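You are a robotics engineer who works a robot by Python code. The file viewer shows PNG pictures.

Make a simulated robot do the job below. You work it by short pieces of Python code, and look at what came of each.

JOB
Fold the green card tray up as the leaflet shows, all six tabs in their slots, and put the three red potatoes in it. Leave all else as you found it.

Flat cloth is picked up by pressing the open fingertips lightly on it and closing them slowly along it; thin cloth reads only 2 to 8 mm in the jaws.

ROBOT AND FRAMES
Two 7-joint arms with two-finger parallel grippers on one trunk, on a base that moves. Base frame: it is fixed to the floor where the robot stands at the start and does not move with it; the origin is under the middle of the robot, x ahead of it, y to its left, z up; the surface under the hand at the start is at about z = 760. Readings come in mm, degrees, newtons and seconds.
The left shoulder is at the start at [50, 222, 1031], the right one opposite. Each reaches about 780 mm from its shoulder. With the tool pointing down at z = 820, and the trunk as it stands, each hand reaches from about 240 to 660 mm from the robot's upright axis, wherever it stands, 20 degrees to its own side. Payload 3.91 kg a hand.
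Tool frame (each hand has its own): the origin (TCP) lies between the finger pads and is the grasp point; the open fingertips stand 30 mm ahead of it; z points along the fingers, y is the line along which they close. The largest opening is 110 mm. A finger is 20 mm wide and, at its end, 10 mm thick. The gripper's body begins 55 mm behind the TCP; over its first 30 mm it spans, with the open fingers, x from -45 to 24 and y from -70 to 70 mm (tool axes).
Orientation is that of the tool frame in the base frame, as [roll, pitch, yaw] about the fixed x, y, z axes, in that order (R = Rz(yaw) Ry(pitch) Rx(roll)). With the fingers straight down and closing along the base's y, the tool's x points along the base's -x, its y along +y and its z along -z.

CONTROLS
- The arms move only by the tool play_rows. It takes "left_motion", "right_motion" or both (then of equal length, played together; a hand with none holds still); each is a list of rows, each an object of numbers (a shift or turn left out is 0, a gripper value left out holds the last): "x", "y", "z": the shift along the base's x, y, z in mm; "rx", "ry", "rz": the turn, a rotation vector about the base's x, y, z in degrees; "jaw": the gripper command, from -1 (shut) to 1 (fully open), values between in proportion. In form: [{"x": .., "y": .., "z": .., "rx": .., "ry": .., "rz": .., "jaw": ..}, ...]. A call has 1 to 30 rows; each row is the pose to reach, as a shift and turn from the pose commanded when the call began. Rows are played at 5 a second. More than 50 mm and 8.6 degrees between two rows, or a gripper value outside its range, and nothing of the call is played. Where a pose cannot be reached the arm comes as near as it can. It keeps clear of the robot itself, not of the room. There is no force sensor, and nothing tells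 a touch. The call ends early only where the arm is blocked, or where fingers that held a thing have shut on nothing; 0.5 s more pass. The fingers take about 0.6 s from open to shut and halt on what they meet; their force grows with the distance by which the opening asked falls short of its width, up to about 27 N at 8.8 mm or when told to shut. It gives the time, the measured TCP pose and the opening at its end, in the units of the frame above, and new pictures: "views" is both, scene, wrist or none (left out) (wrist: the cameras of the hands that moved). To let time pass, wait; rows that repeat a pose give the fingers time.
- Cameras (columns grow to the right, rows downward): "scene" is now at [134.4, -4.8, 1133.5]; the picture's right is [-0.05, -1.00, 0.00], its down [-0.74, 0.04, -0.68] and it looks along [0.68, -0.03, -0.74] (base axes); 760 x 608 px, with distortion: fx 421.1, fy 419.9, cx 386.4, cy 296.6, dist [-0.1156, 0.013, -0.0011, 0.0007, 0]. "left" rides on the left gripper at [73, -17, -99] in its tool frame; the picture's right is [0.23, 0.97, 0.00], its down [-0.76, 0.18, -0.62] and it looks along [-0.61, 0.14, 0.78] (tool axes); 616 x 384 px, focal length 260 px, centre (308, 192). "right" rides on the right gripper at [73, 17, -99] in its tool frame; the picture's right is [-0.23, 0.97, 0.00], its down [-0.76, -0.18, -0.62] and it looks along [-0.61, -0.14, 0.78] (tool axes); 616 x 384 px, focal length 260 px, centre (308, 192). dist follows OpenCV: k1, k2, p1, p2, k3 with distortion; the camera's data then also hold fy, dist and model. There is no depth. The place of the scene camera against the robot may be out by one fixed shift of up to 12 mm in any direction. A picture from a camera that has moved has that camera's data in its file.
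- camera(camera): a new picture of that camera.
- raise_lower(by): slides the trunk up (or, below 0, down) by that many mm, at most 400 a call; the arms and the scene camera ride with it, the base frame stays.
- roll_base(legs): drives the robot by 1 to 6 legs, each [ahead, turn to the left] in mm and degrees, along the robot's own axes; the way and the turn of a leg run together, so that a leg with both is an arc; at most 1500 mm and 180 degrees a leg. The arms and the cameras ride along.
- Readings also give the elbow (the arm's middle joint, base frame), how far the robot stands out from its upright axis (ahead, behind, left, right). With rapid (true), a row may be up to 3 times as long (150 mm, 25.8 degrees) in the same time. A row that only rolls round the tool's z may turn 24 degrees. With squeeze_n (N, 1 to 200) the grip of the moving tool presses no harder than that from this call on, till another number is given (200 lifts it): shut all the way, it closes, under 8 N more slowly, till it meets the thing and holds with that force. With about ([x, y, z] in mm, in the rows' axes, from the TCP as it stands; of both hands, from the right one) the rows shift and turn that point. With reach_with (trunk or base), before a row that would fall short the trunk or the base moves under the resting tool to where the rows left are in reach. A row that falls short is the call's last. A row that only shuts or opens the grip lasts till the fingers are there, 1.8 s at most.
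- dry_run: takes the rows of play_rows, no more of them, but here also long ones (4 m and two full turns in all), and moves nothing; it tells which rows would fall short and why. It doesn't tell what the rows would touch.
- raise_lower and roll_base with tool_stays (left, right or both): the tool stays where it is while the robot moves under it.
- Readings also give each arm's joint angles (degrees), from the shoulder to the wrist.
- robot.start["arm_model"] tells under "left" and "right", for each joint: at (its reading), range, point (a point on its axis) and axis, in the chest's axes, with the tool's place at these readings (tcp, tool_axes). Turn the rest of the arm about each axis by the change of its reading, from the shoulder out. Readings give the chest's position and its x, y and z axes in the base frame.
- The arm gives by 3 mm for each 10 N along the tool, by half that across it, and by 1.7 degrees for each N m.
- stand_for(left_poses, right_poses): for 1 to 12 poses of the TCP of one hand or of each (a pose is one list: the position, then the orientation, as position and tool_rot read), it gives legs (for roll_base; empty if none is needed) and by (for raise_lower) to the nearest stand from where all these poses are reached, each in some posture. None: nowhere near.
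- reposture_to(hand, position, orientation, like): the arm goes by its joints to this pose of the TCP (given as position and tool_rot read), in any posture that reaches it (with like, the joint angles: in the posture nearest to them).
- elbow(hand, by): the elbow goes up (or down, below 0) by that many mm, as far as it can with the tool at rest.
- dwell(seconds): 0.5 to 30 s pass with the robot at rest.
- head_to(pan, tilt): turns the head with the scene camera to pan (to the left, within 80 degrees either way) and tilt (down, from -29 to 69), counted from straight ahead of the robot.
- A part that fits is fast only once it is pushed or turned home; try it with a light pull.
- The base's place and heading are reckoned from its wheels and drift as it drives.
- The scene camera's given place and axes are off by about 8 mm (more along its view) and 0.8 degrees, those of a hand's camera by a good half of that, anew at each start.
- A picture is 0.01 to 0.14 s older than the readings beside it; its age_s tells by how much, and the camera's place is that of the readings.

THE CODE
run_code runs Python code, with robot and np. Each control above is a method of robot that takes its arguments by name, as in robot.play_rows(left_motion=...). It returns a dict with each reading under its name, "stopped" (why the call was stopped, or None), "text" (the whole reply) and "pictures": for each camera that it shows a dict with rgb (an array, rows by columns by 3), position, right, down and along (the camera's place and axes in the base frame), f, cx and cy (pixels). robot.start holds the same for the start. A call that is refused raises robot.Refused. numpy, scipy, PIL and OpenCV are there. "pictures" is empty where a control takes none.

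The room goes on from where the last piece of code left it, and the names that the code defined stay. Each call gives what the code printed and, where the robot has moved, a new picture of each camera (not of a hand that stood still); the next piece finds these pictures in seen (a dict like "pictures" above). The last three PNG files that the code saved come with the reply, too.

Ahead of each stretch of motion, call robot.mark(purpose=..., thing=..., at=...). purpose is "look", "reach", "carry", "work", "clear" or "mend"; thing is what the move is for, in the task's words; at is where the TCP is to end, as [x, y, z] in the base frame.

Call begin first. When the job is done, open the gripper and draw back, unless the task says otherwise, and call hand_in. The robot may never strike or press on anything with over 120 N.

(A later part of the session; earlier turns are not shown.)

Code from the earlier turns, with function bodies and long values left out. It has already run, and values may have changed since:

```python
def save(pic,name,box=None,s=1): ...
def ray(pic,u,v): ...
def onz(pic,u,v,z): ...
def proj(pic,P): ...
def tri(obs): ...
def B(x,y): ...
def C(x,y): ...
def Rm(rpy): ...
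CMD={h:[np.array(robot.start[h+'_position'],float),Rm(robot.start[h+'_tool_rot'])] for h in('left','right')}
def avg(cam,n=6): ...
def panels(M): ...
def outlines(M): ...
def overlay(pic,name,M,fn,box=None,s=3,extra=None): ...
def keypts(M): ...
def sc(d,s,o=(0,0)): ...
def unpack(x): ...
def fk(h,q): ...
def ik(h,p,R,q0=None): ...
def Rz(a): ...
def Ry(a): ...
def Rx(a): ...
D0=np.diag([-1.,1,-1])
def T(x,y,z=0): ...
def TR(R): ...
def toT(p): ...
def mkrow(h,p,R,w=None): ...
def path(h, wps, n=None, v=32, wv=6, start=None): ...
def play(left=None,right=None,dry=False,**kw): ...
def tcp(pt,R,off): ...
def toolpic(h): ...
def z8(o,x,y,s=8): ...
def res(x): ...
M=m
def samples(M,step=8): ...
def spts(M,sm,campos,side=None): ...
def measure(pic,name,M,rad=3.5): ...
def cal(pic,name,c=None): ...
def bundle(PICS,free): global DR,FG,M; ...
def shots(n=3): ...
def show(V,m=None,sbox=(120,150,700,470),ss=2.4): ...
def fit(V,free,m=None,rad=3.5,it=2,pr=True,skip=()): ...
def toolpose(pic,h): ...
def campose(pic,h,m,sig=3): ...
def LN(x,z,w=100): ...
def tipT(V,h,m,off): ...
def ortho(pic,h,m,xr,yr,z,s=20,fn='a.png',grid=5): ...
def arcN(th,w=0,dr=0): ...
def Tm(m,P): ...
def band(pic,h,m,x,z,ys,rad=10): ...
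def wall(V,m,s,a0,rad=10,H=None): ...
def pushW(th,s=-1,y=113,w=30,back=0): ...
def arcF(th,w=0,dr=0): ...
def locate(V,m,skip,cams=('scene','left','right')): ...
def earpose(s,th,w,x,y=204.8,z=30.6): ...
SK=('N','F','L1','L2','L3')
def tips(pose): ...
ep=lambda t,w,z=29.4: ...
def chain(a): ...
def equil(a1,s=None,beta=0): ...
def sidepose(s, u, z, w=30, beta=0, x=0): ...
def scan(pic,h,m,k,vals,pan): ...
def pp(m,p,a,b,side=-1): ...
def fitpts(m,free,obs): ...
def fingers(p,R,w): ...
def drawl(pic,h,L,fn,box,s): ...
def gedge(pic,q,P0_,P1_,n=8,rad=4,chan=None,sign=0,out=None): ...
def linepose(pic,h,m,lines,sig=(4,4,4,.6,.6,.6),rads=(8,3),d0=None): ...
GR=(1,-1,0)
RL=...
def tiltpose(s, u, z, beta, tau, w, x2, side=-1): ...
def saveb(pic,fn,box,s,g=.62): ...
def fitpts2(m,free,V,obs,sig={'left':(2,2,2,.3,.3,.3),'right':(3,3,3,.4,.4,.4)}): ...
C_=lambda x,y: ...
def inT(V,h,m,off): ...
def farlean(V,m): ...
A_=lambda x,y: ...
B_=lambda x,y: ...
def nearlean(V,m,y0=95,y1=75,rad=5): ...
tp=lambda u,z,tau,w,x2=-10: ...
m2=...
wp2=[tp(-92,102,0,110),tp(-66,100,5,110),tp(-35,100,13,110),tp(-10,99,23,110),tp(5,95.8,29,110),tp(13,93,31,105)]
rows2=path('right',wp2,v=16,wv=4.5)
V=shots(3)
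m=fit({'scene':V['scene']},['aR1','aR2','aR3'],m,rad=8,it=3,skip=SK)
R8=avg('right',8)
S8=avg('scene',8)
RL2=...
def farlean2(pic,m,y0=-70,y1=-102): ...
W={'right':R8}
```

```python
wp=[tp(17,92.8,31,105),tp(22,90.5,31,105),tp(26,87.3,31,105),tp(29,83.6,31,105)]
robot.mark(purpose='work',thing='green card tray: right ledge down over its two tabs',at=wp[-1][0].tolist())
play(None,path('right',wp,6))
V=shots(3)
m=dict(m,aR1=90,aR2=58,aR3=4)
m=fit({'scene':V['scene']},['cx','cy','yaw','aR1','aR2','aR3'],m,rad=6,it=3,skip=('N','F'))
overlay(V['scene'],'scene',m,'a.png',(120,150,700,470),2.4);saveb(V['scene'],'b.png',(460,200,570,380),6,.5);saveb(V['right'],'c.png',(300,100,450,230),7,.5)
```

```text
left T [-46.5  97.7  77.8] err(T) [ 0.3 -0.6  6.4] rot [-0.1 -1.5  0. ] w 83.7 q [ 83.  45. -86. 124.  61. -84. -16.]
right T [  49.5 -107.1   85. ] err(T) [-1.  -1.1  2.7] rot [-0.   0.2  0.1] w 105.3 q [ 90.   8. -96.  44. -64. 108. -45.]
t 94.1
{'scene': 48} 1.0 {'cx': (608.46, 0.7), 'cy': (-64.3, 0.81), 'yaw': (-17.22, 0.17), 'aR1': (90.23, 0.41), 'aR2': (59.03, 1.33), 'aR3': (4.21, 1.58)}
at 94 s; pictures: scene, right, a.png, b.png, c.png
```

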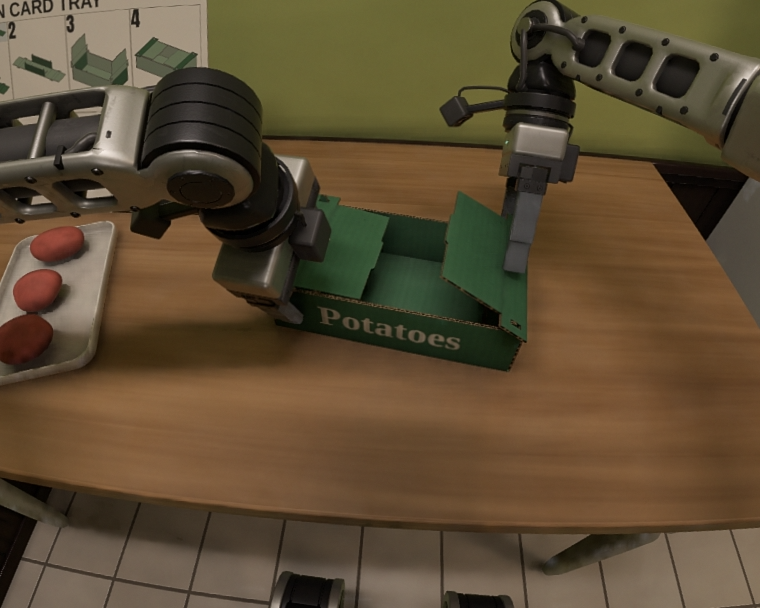

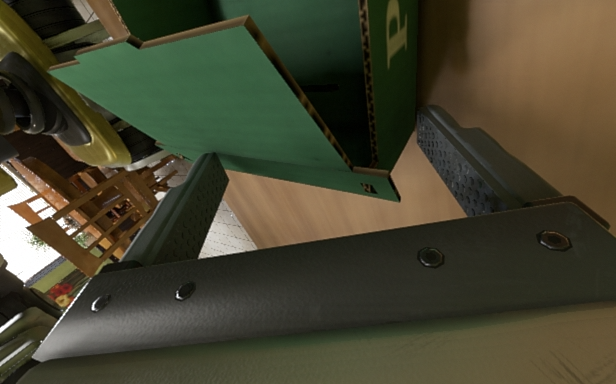

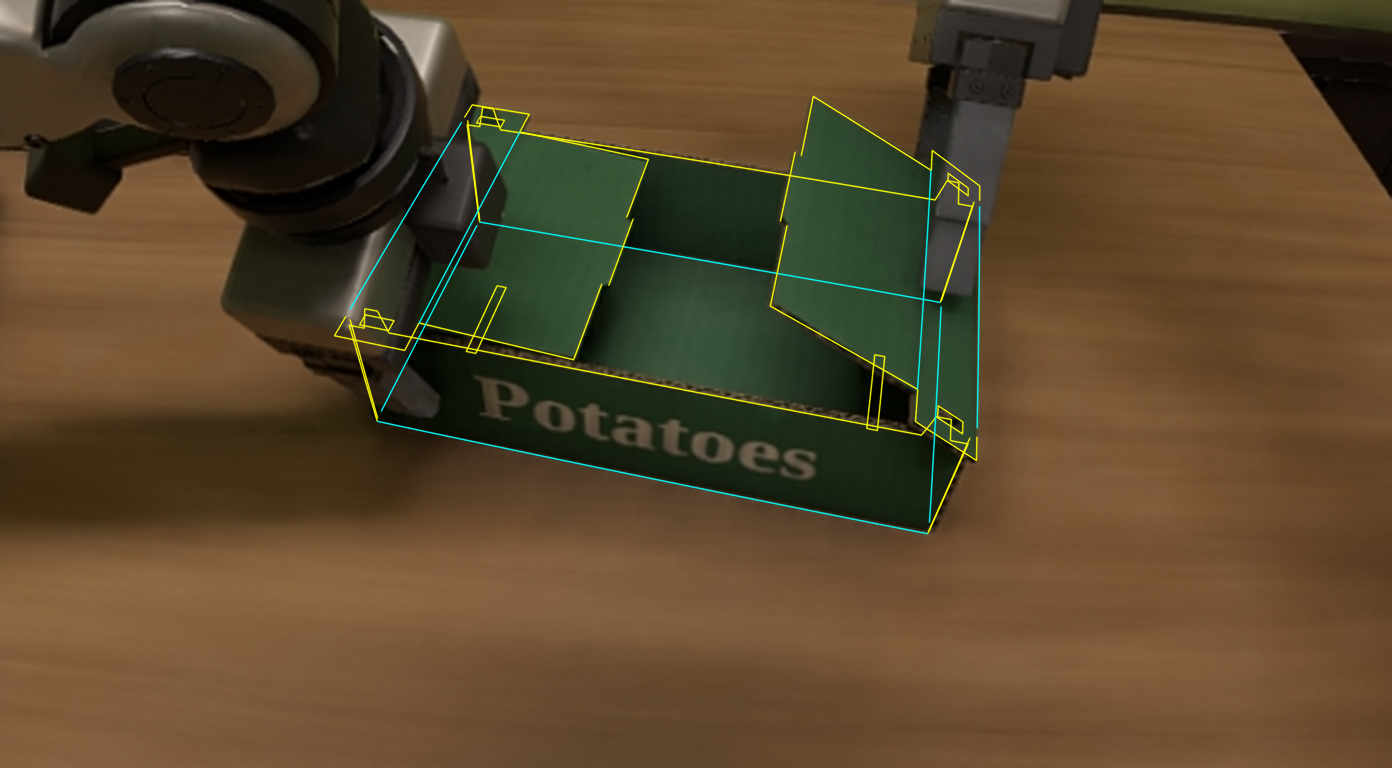

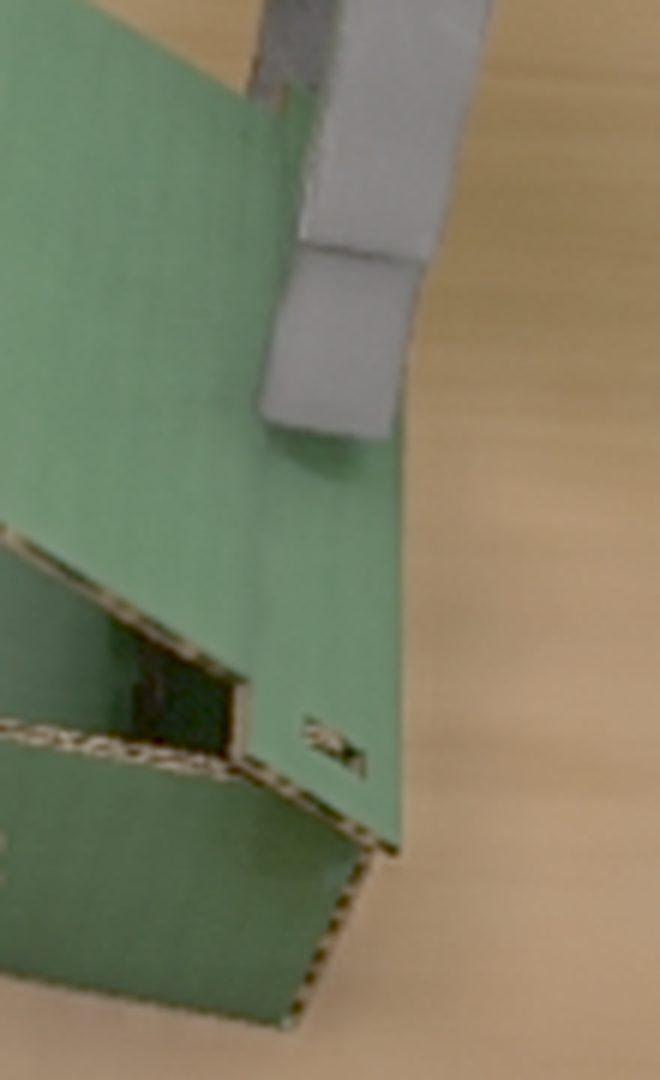

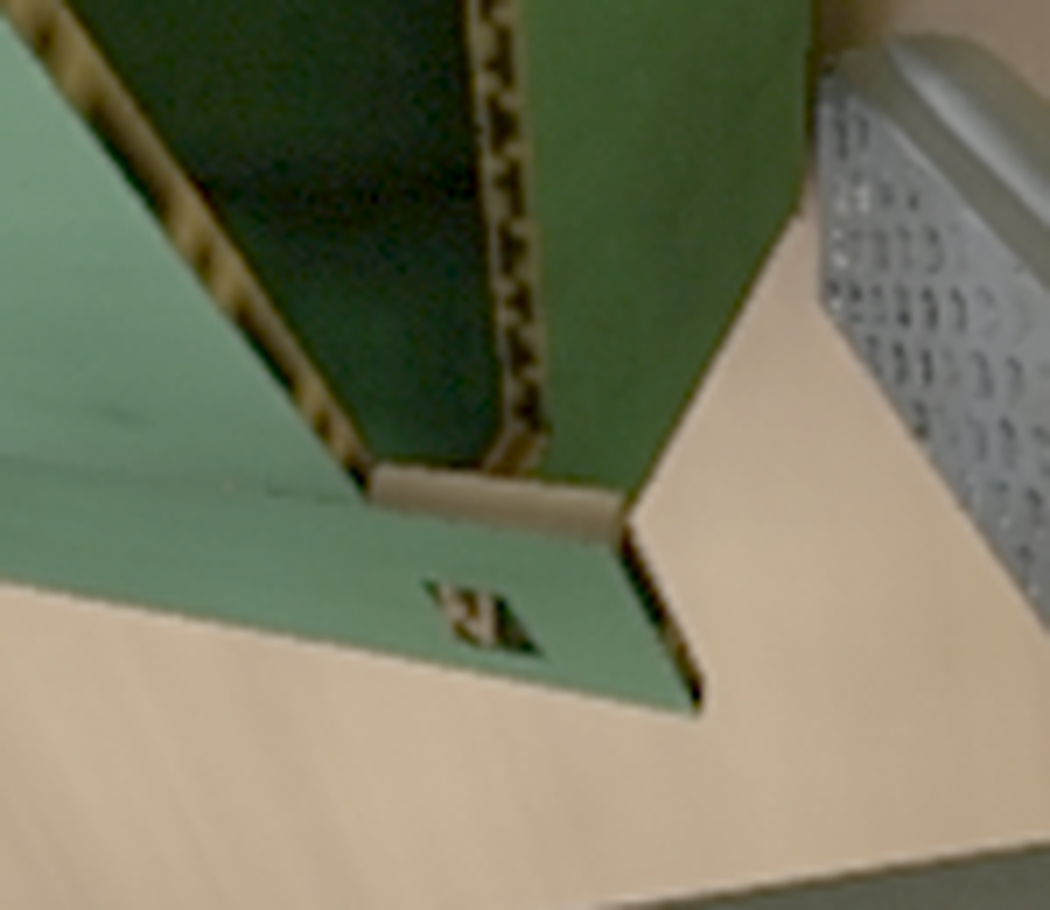

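```python
wp=[tp(32,78.3,27,105),tp(33.4,72,22,105),tp(33.6,64.5,16,105)]
robot.mark(purpose='work',thing='green card tray: right ledge pressed flat over its tabs',at=wp[-1][0].tolist())
play(None,path('right',wp,6))
V=shots(3)
m=dict(m,aR1=90,aR2=89,aR3=4)
m=fit({'scene':V['scene']},['cx','cy','yaw','aR1','aR2','aR3'],m,rad=6,it=3,skip=('N','F'))
print('f2',inT(V,'right',m,(10,-105/2,30)))
overlay(V['scene'],'scene',m,'a.png',(120,150,700,470),2.4);saveb(V['scene'],'b.png',(420,200,570,380),6,.5);overlay(V['right'],'right',m,'c.png',(0,0,616,290),2.2)
```

```text
left T [-46.5  97.7  77.8] err(T) [ 0.3 -0.6  6.4] rot [-0.1 -1.5  0. ] w 84.0 q [ 83.  45. -87. 124.  61. -84. -16.]
right T [  48.7 -101.7   82.4] err(T) [ 0.  -0.3  3.5] rot [0.1 0.7 0.3] w 105.4 q [ 93.  16. -97.  64. -71.  96. -35.]
t 95.7
{'scene': 45} 1.0 {'cx': (608.82, 0.69), 'cy': (-64.06, 0.82), 'yaw': (-17.21, 0.18), 'aR1': (89.47, 0.54), 'aR2': (88.05, 1.32), 'aR3': (4.18, 2.08)}
f2 [ -9.3 -90.9  69.6]
at 96 s; pictures: scene, right, a.png, b.png, c.png
```

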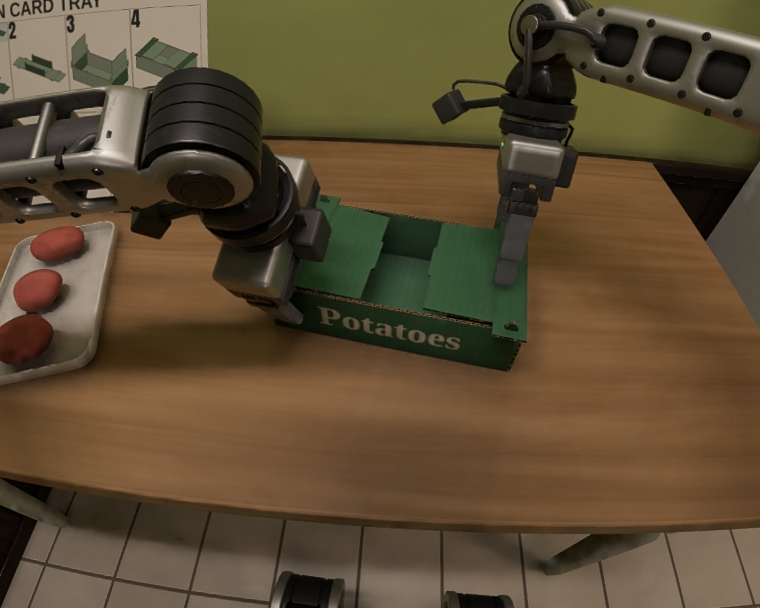

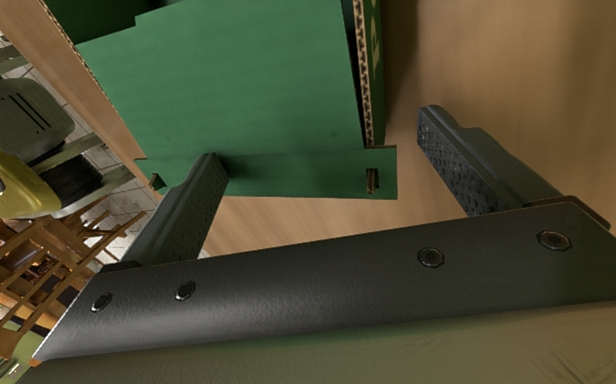

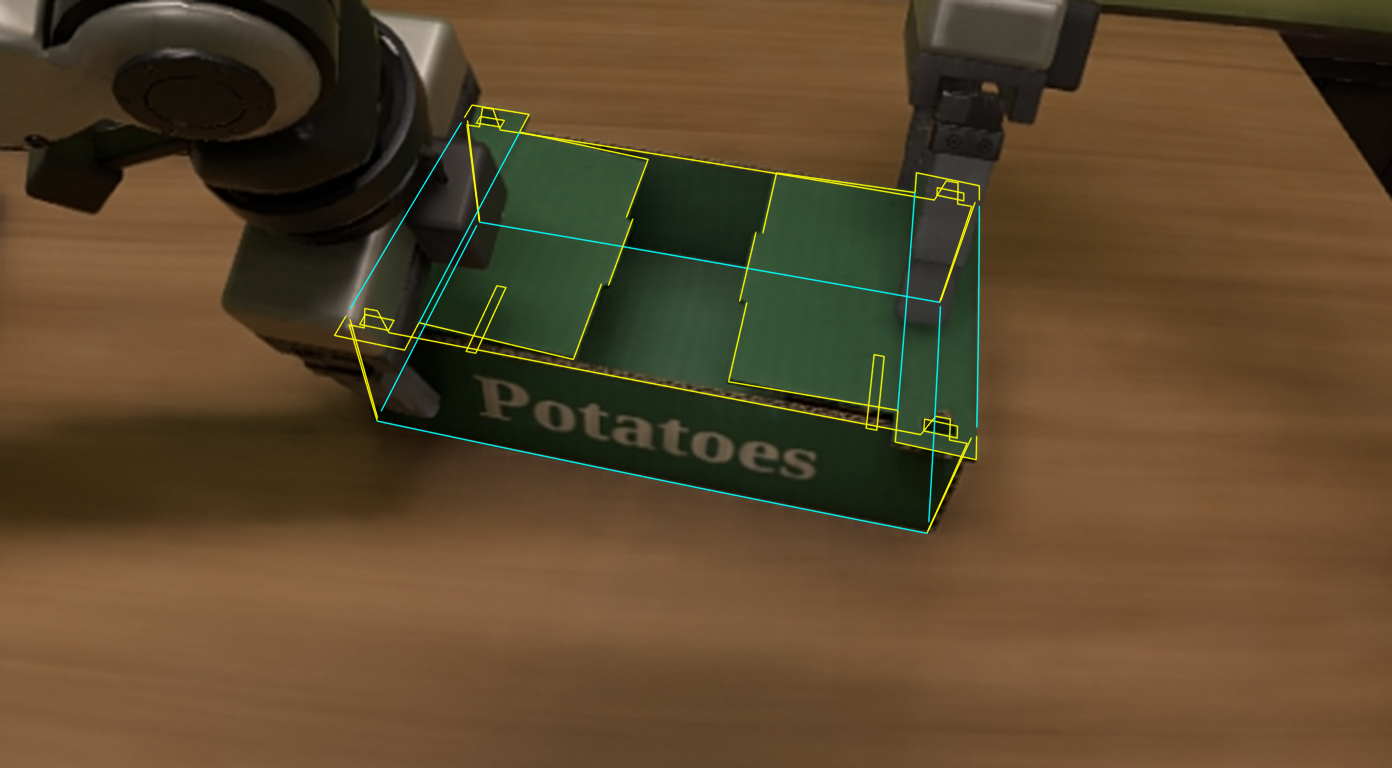

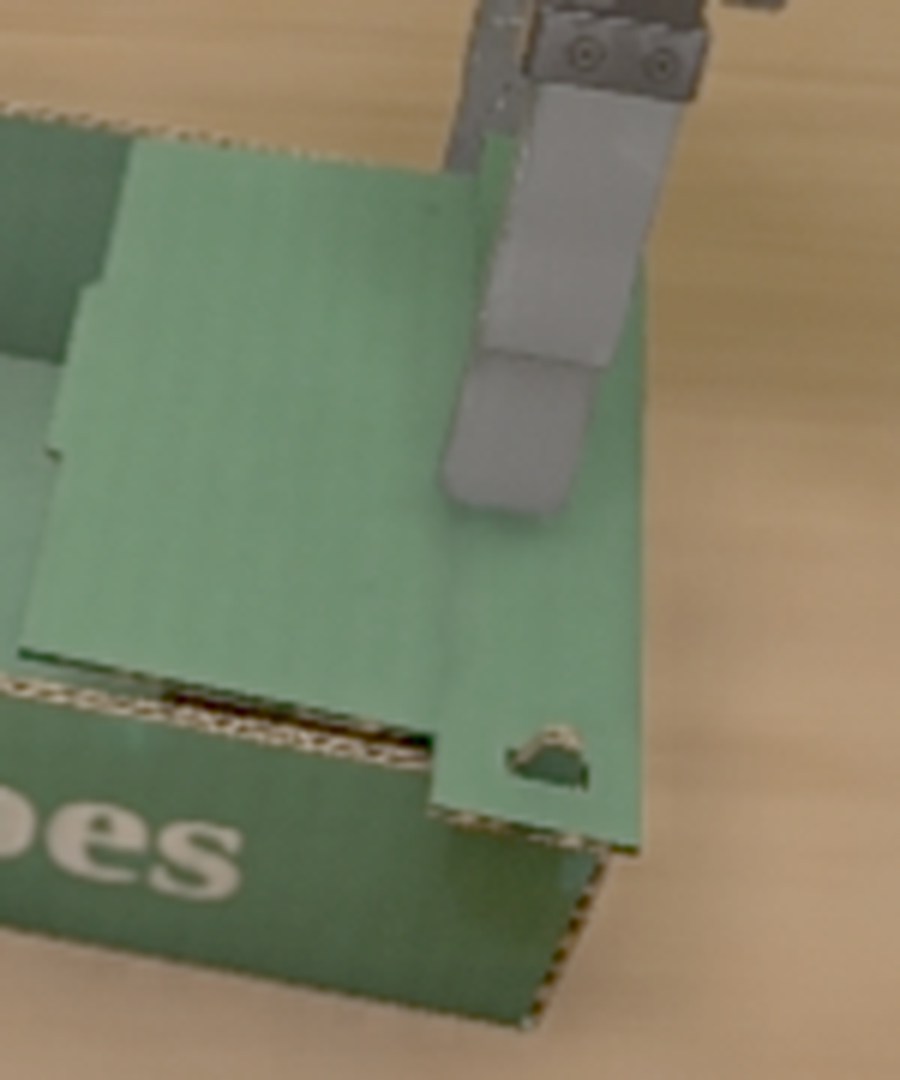

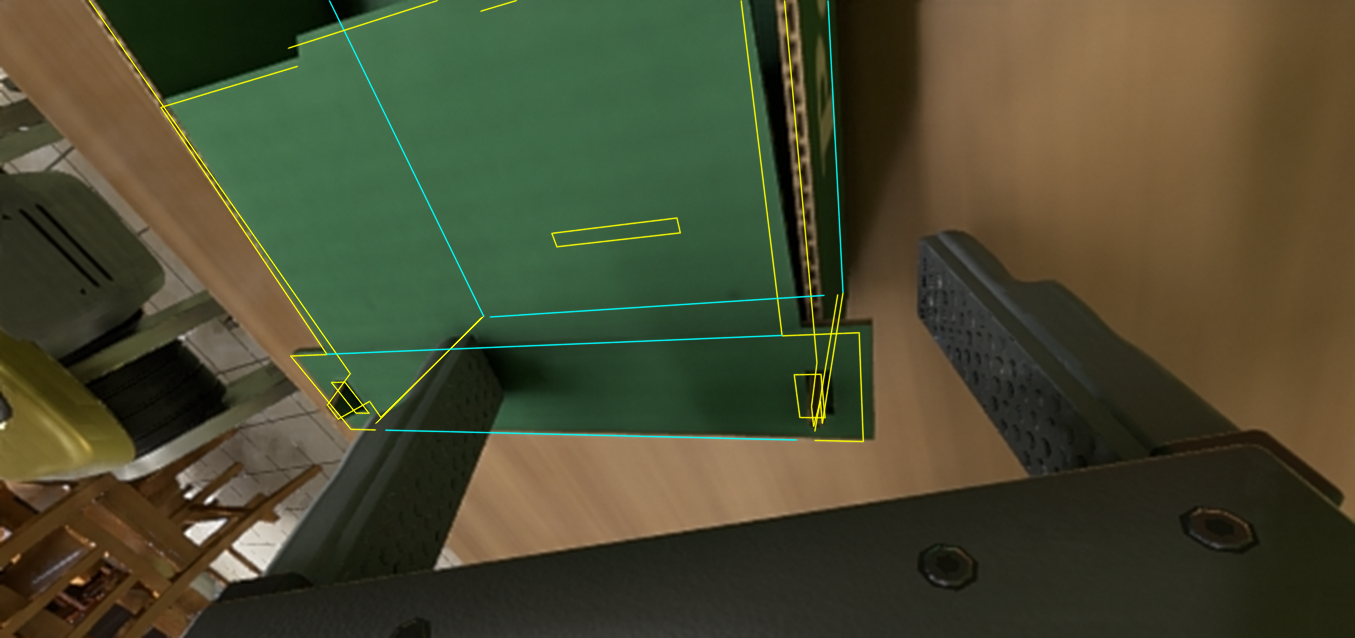

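```python
for k in('cx','cy','yaw'): M[k]=m[k]
def outpose(s,uc,zc,beta,tau,w,x2,side,r=3.5):
    # centre of the rounded outer tip corner of the working finger at (x2,uc,zc)
    R=TR(Rx(-s*beta)@Ry(side*tau)@Rz(-90)@D0);return (tcp(T(x2,s*(125-uc),zc),R,((10-r)*s,-side*w/2,30-r)),R,w)
def inner(sd,a3,lift=0,dz=.5,r=3.5):
    a=np.radians(a3);return 30+sd*np.cos(a)+(1.45+r)*np.sin(a),65.6+lift+dz-sd*np.sin(a)+(1.45+r)*np.cos(a)
wp=[outpose(-1,19,71.3,0,13,105,-10,1)]
for sd,a3,lift,be,tau in[(10,0,.3,-2,6),(24,10,0,-4,2),(32,28,0,-6,0),(37,48,0,-8,0),(41,66,0,-10,0),(43,78,1.5,-11,0),(44,85,2.3,-12,0),(45,90,2.3,-12,0)]:
    wp.append(outpose(-1,*inner(sd,a3,lift),be,tau,105,-10,1));print(np.round(inner(sd,a3,lift),1))
rows=path('right',wp,17)
play(None,rows,dry=True)
robot.mark(purpose='work',thing='green card tray: right inner wall down, tab into the floor slot',at=wp[-1][0].tolist())
play(None,rows)
V=shots(3)
m=dict(m,aR1=90,aR2=88,aR3=90)
overlay(V['scene'],'scene',m,'a.png',(120,150,700,470),2.4);saveb(V['right'],'b.png',(100,0,450,240),4,.5);overlay(V['right'],'right',m,'c.png',(0,0,616,290),2.2)
```

```text
[40.  71.4]
[54.5 66.8]
[60.6 55.4]
[58.4 41.9]
[51.2 30.7]
[43.8 26.6]
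[38.8 25. ]
[35.  23.4]
every row is in reach
left T [-45.8  94.3  78.5] err(T) [ 1.4 -3.4  7.1] rot [-0.5 -1.4 -0.8] w 84.3 q [ 83.  45. -86. 124.  61. -84. -17.]
right T [ 40.7 -73.   51.7] err(T) [-1.8  5.2  3.7] rot [ 0.9 -0.2 -1. ] w 105.1 q [  96.    9. -106.   73.  -83.   88.  -19.]
t 99.2
at 99 s; pictures: scene, right, a.png, b.png, c.png
```

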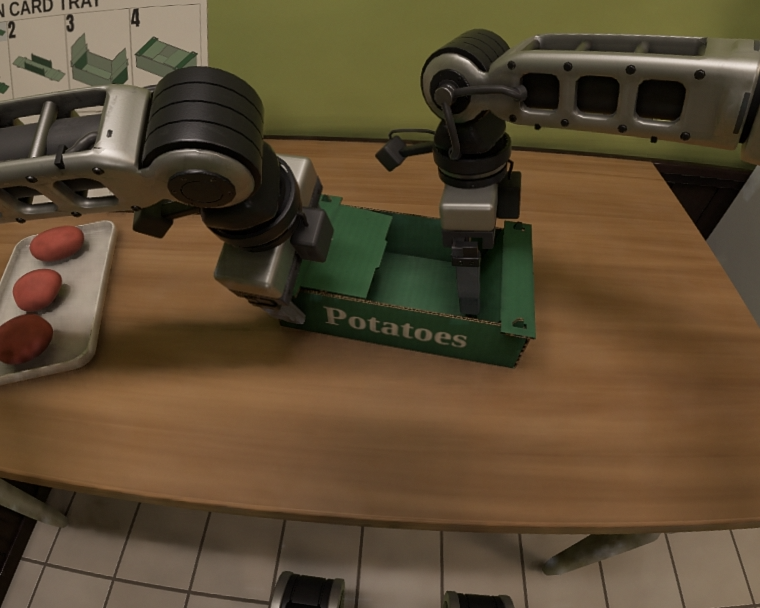

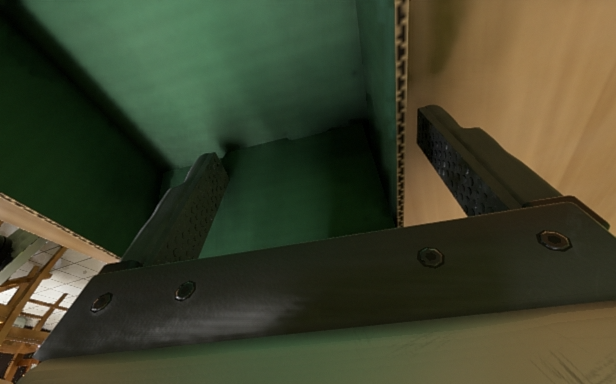

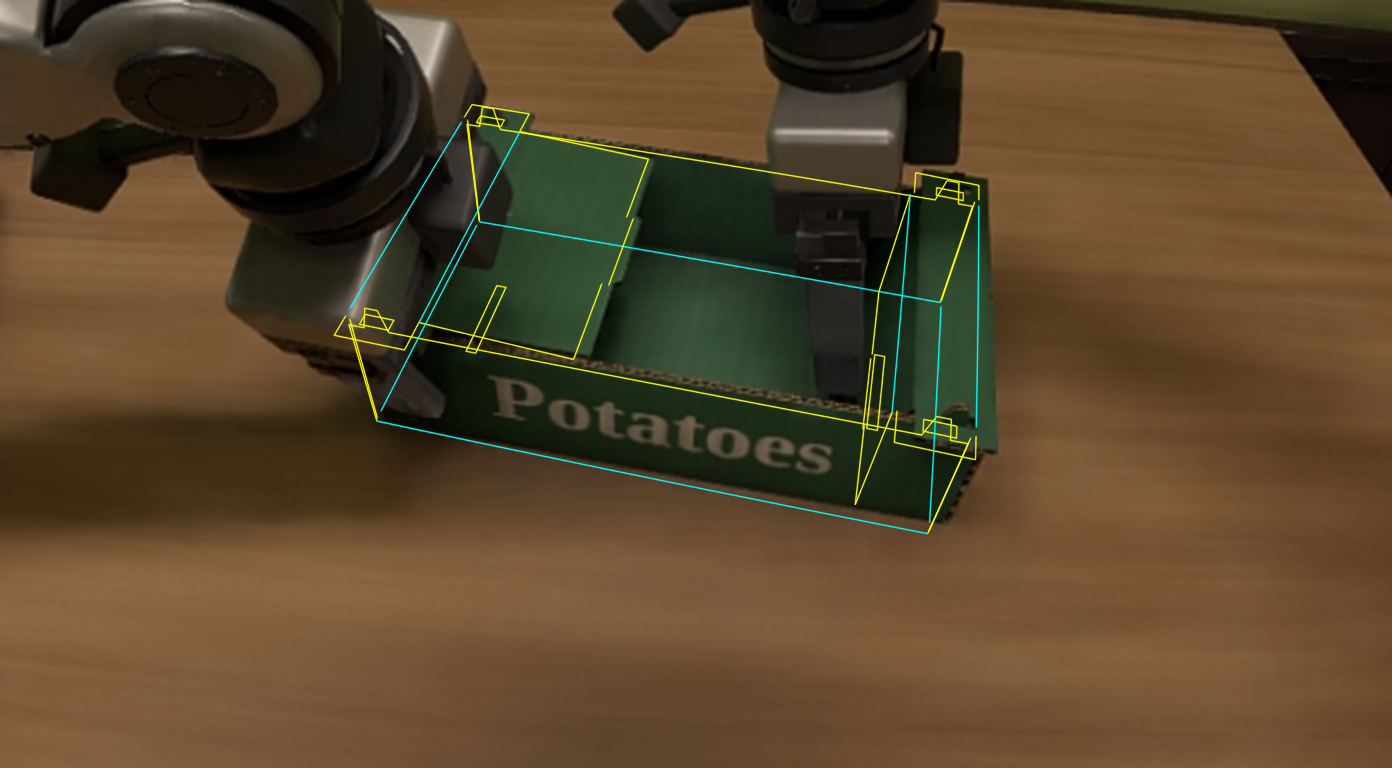

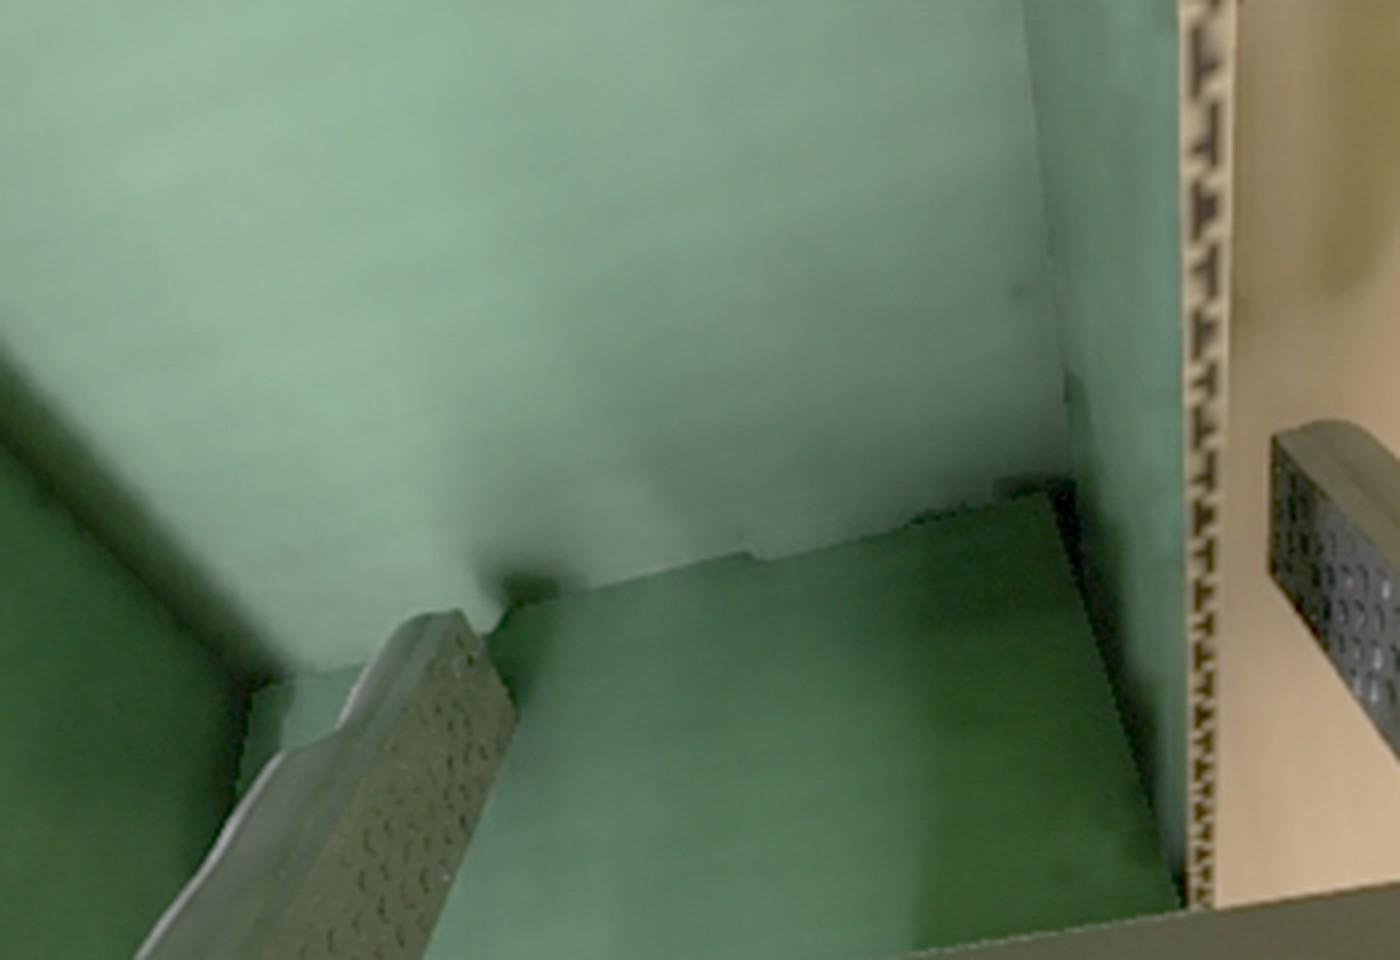

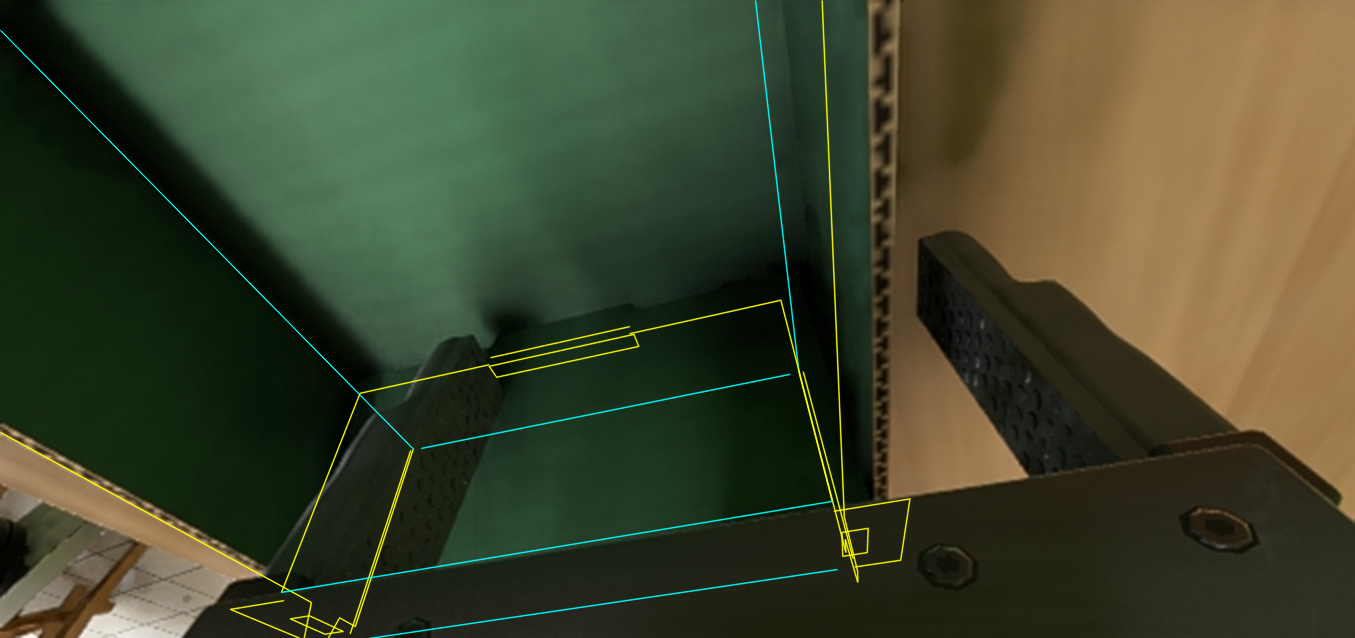

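```python
m=dict(m,aR3=75)
mm=dict(m,cx=m['cx']+2,cy=m['cy']-6,yaw=m['yaw']+1.2)
mm=fit({'scene':V['scene']},['cx','cy','yaw'],mm,rad=7,it=3,skip=('R3',))
mm=fit({'scene':V['scene']},['cx','cy','yaw','aR1','aR2'],mm,rad=4,it=2,skip=('R3','N','F'))
m4=fit({'scene':V['scene'],'right':V['right'],'left':V['left']},['cx','cy','yaw','aR1','aR2','aR3','aL1','aL2','aL3'],mm,rad=6,it=3,skip=('N','F'))
print('outer corner centre',inT(V,'right',m4,(-6.5,-105/2,26.5)))
show(V,m4)
```

```text
{'scene': 76} 1.28 {'cx': (610.13, 0.64), 'cy': (-69.32, 0.77), 'yaw': (-16.14, 0.15)}
{'scene': 34} 0.95 {'cx': (610.59, 0.71), 'cy': (-68.59, 0.8), 'yaw': (-15.93, 0.16), 'aR1': (88.45, 0.46), 'aR2': (94.85, 1.69)}
{'scene': 40, 'left': 26} 1.16 {'cx': (610.28, 0.49), 'cy': (-69.49, 0.5), 'yaw': (-16.17, 0.1), 'aR1': (87.92, 0.44), 'aR2': (92.71, 1.61), 'aR3': (77.11, 1.76), 'aL1': (90.04, 0.29), 'aL2': (88.73, 0.85), 'aL3': (5.57, 1.06)}
outer corner centre [-14.7 -78.   25.9]
at 99 s; pictures: a.png, b.png, c.png
```

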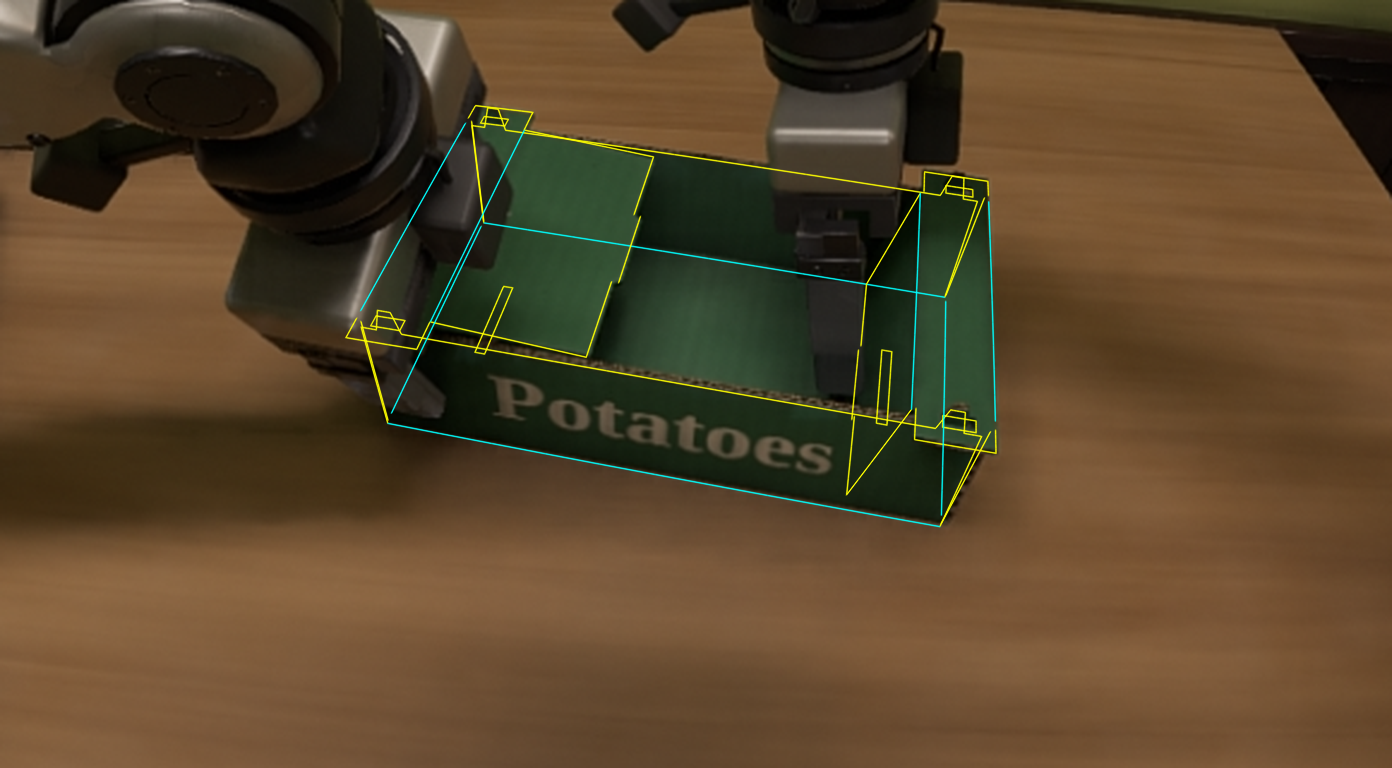

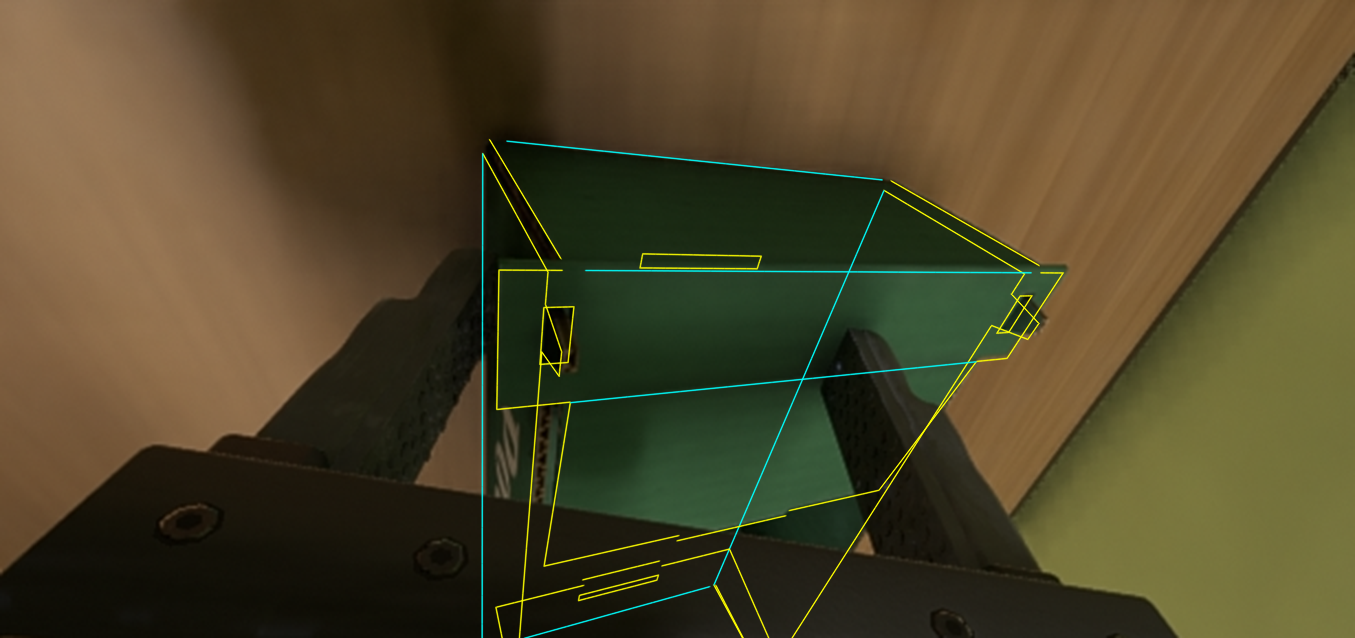

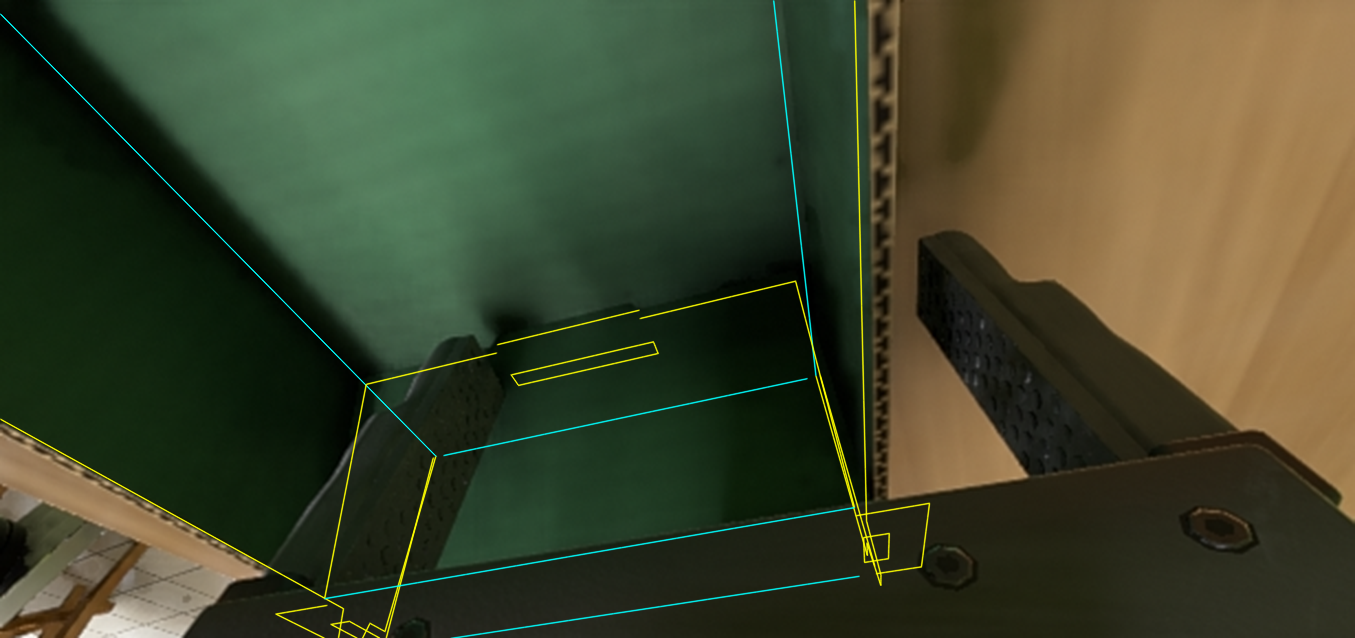

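```python
p,R,w=CMD['right'];g=(p+[0,0,6],R,w)
robot.mark(purpose='work',thing='green card tray: right inner wall, ease its tab along the floor',at=g[0].tolist())
play(None,path('right',[g],3))
V=shots(3)
mm=dict(m4,aR1=89.5,aR2=86,aR3=90)
mm=fit({'scene':V['scene']},['cx','cy','yaw'],mm,rad=7,it=3,skip=('R3',))
mm=fit({'scene':V['scene']},['cx','cy','yaw','aR1','aR2'],mm,rad=4,it=2,skip=('R3','N','F'))
print('outer corner centre',inT(V,'right',mm,(-6.5,-105/2,26.5)))
overlay(V['scene'],'scene',mm,'a.png',(120,150,700,470),2.4);saveb(V['right'],'b.png',(100,0,450,240),4,.5);overlay(V['right'],'right',mm,'c.png',(0,0,616,290),2.2)
```

```text
left T [-45.8  94.4  78.5] err(T) [ 1.4 -3.3  7.1] rot [-0.4 -1.4 -0.8] w 84.3 q [ 83.  45. -86. 124.  61. -84. -17.]
right T [ 40.7 -74.5  54.5] err(T) [-1.8  3.6  0.5] rot [ 0.7 -0.  -1.1] w 105.2 q [  97.   10. -106.   73.  -83.   88.  -20.]
t 100.1
{'scene': 76} 1.36 {'cx': (610.3, 0.65), 'cy': (-69.22, 0.77), 'yaw': (-15.98, 0.14)}
{'scene': 33} 0.98 {'cx': (610.38, 0.75), 'cy': (-68.87, 0.82), 'yaw': (-15.93, 0.17), 'aR1': (88.67, 0.49), 'aR2': (92.45, 1.71)}
outer corner centre [-13.3 -80.3  30.6]
at 100 s; pictures: scene, right, a.png, b.png, c.png
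```

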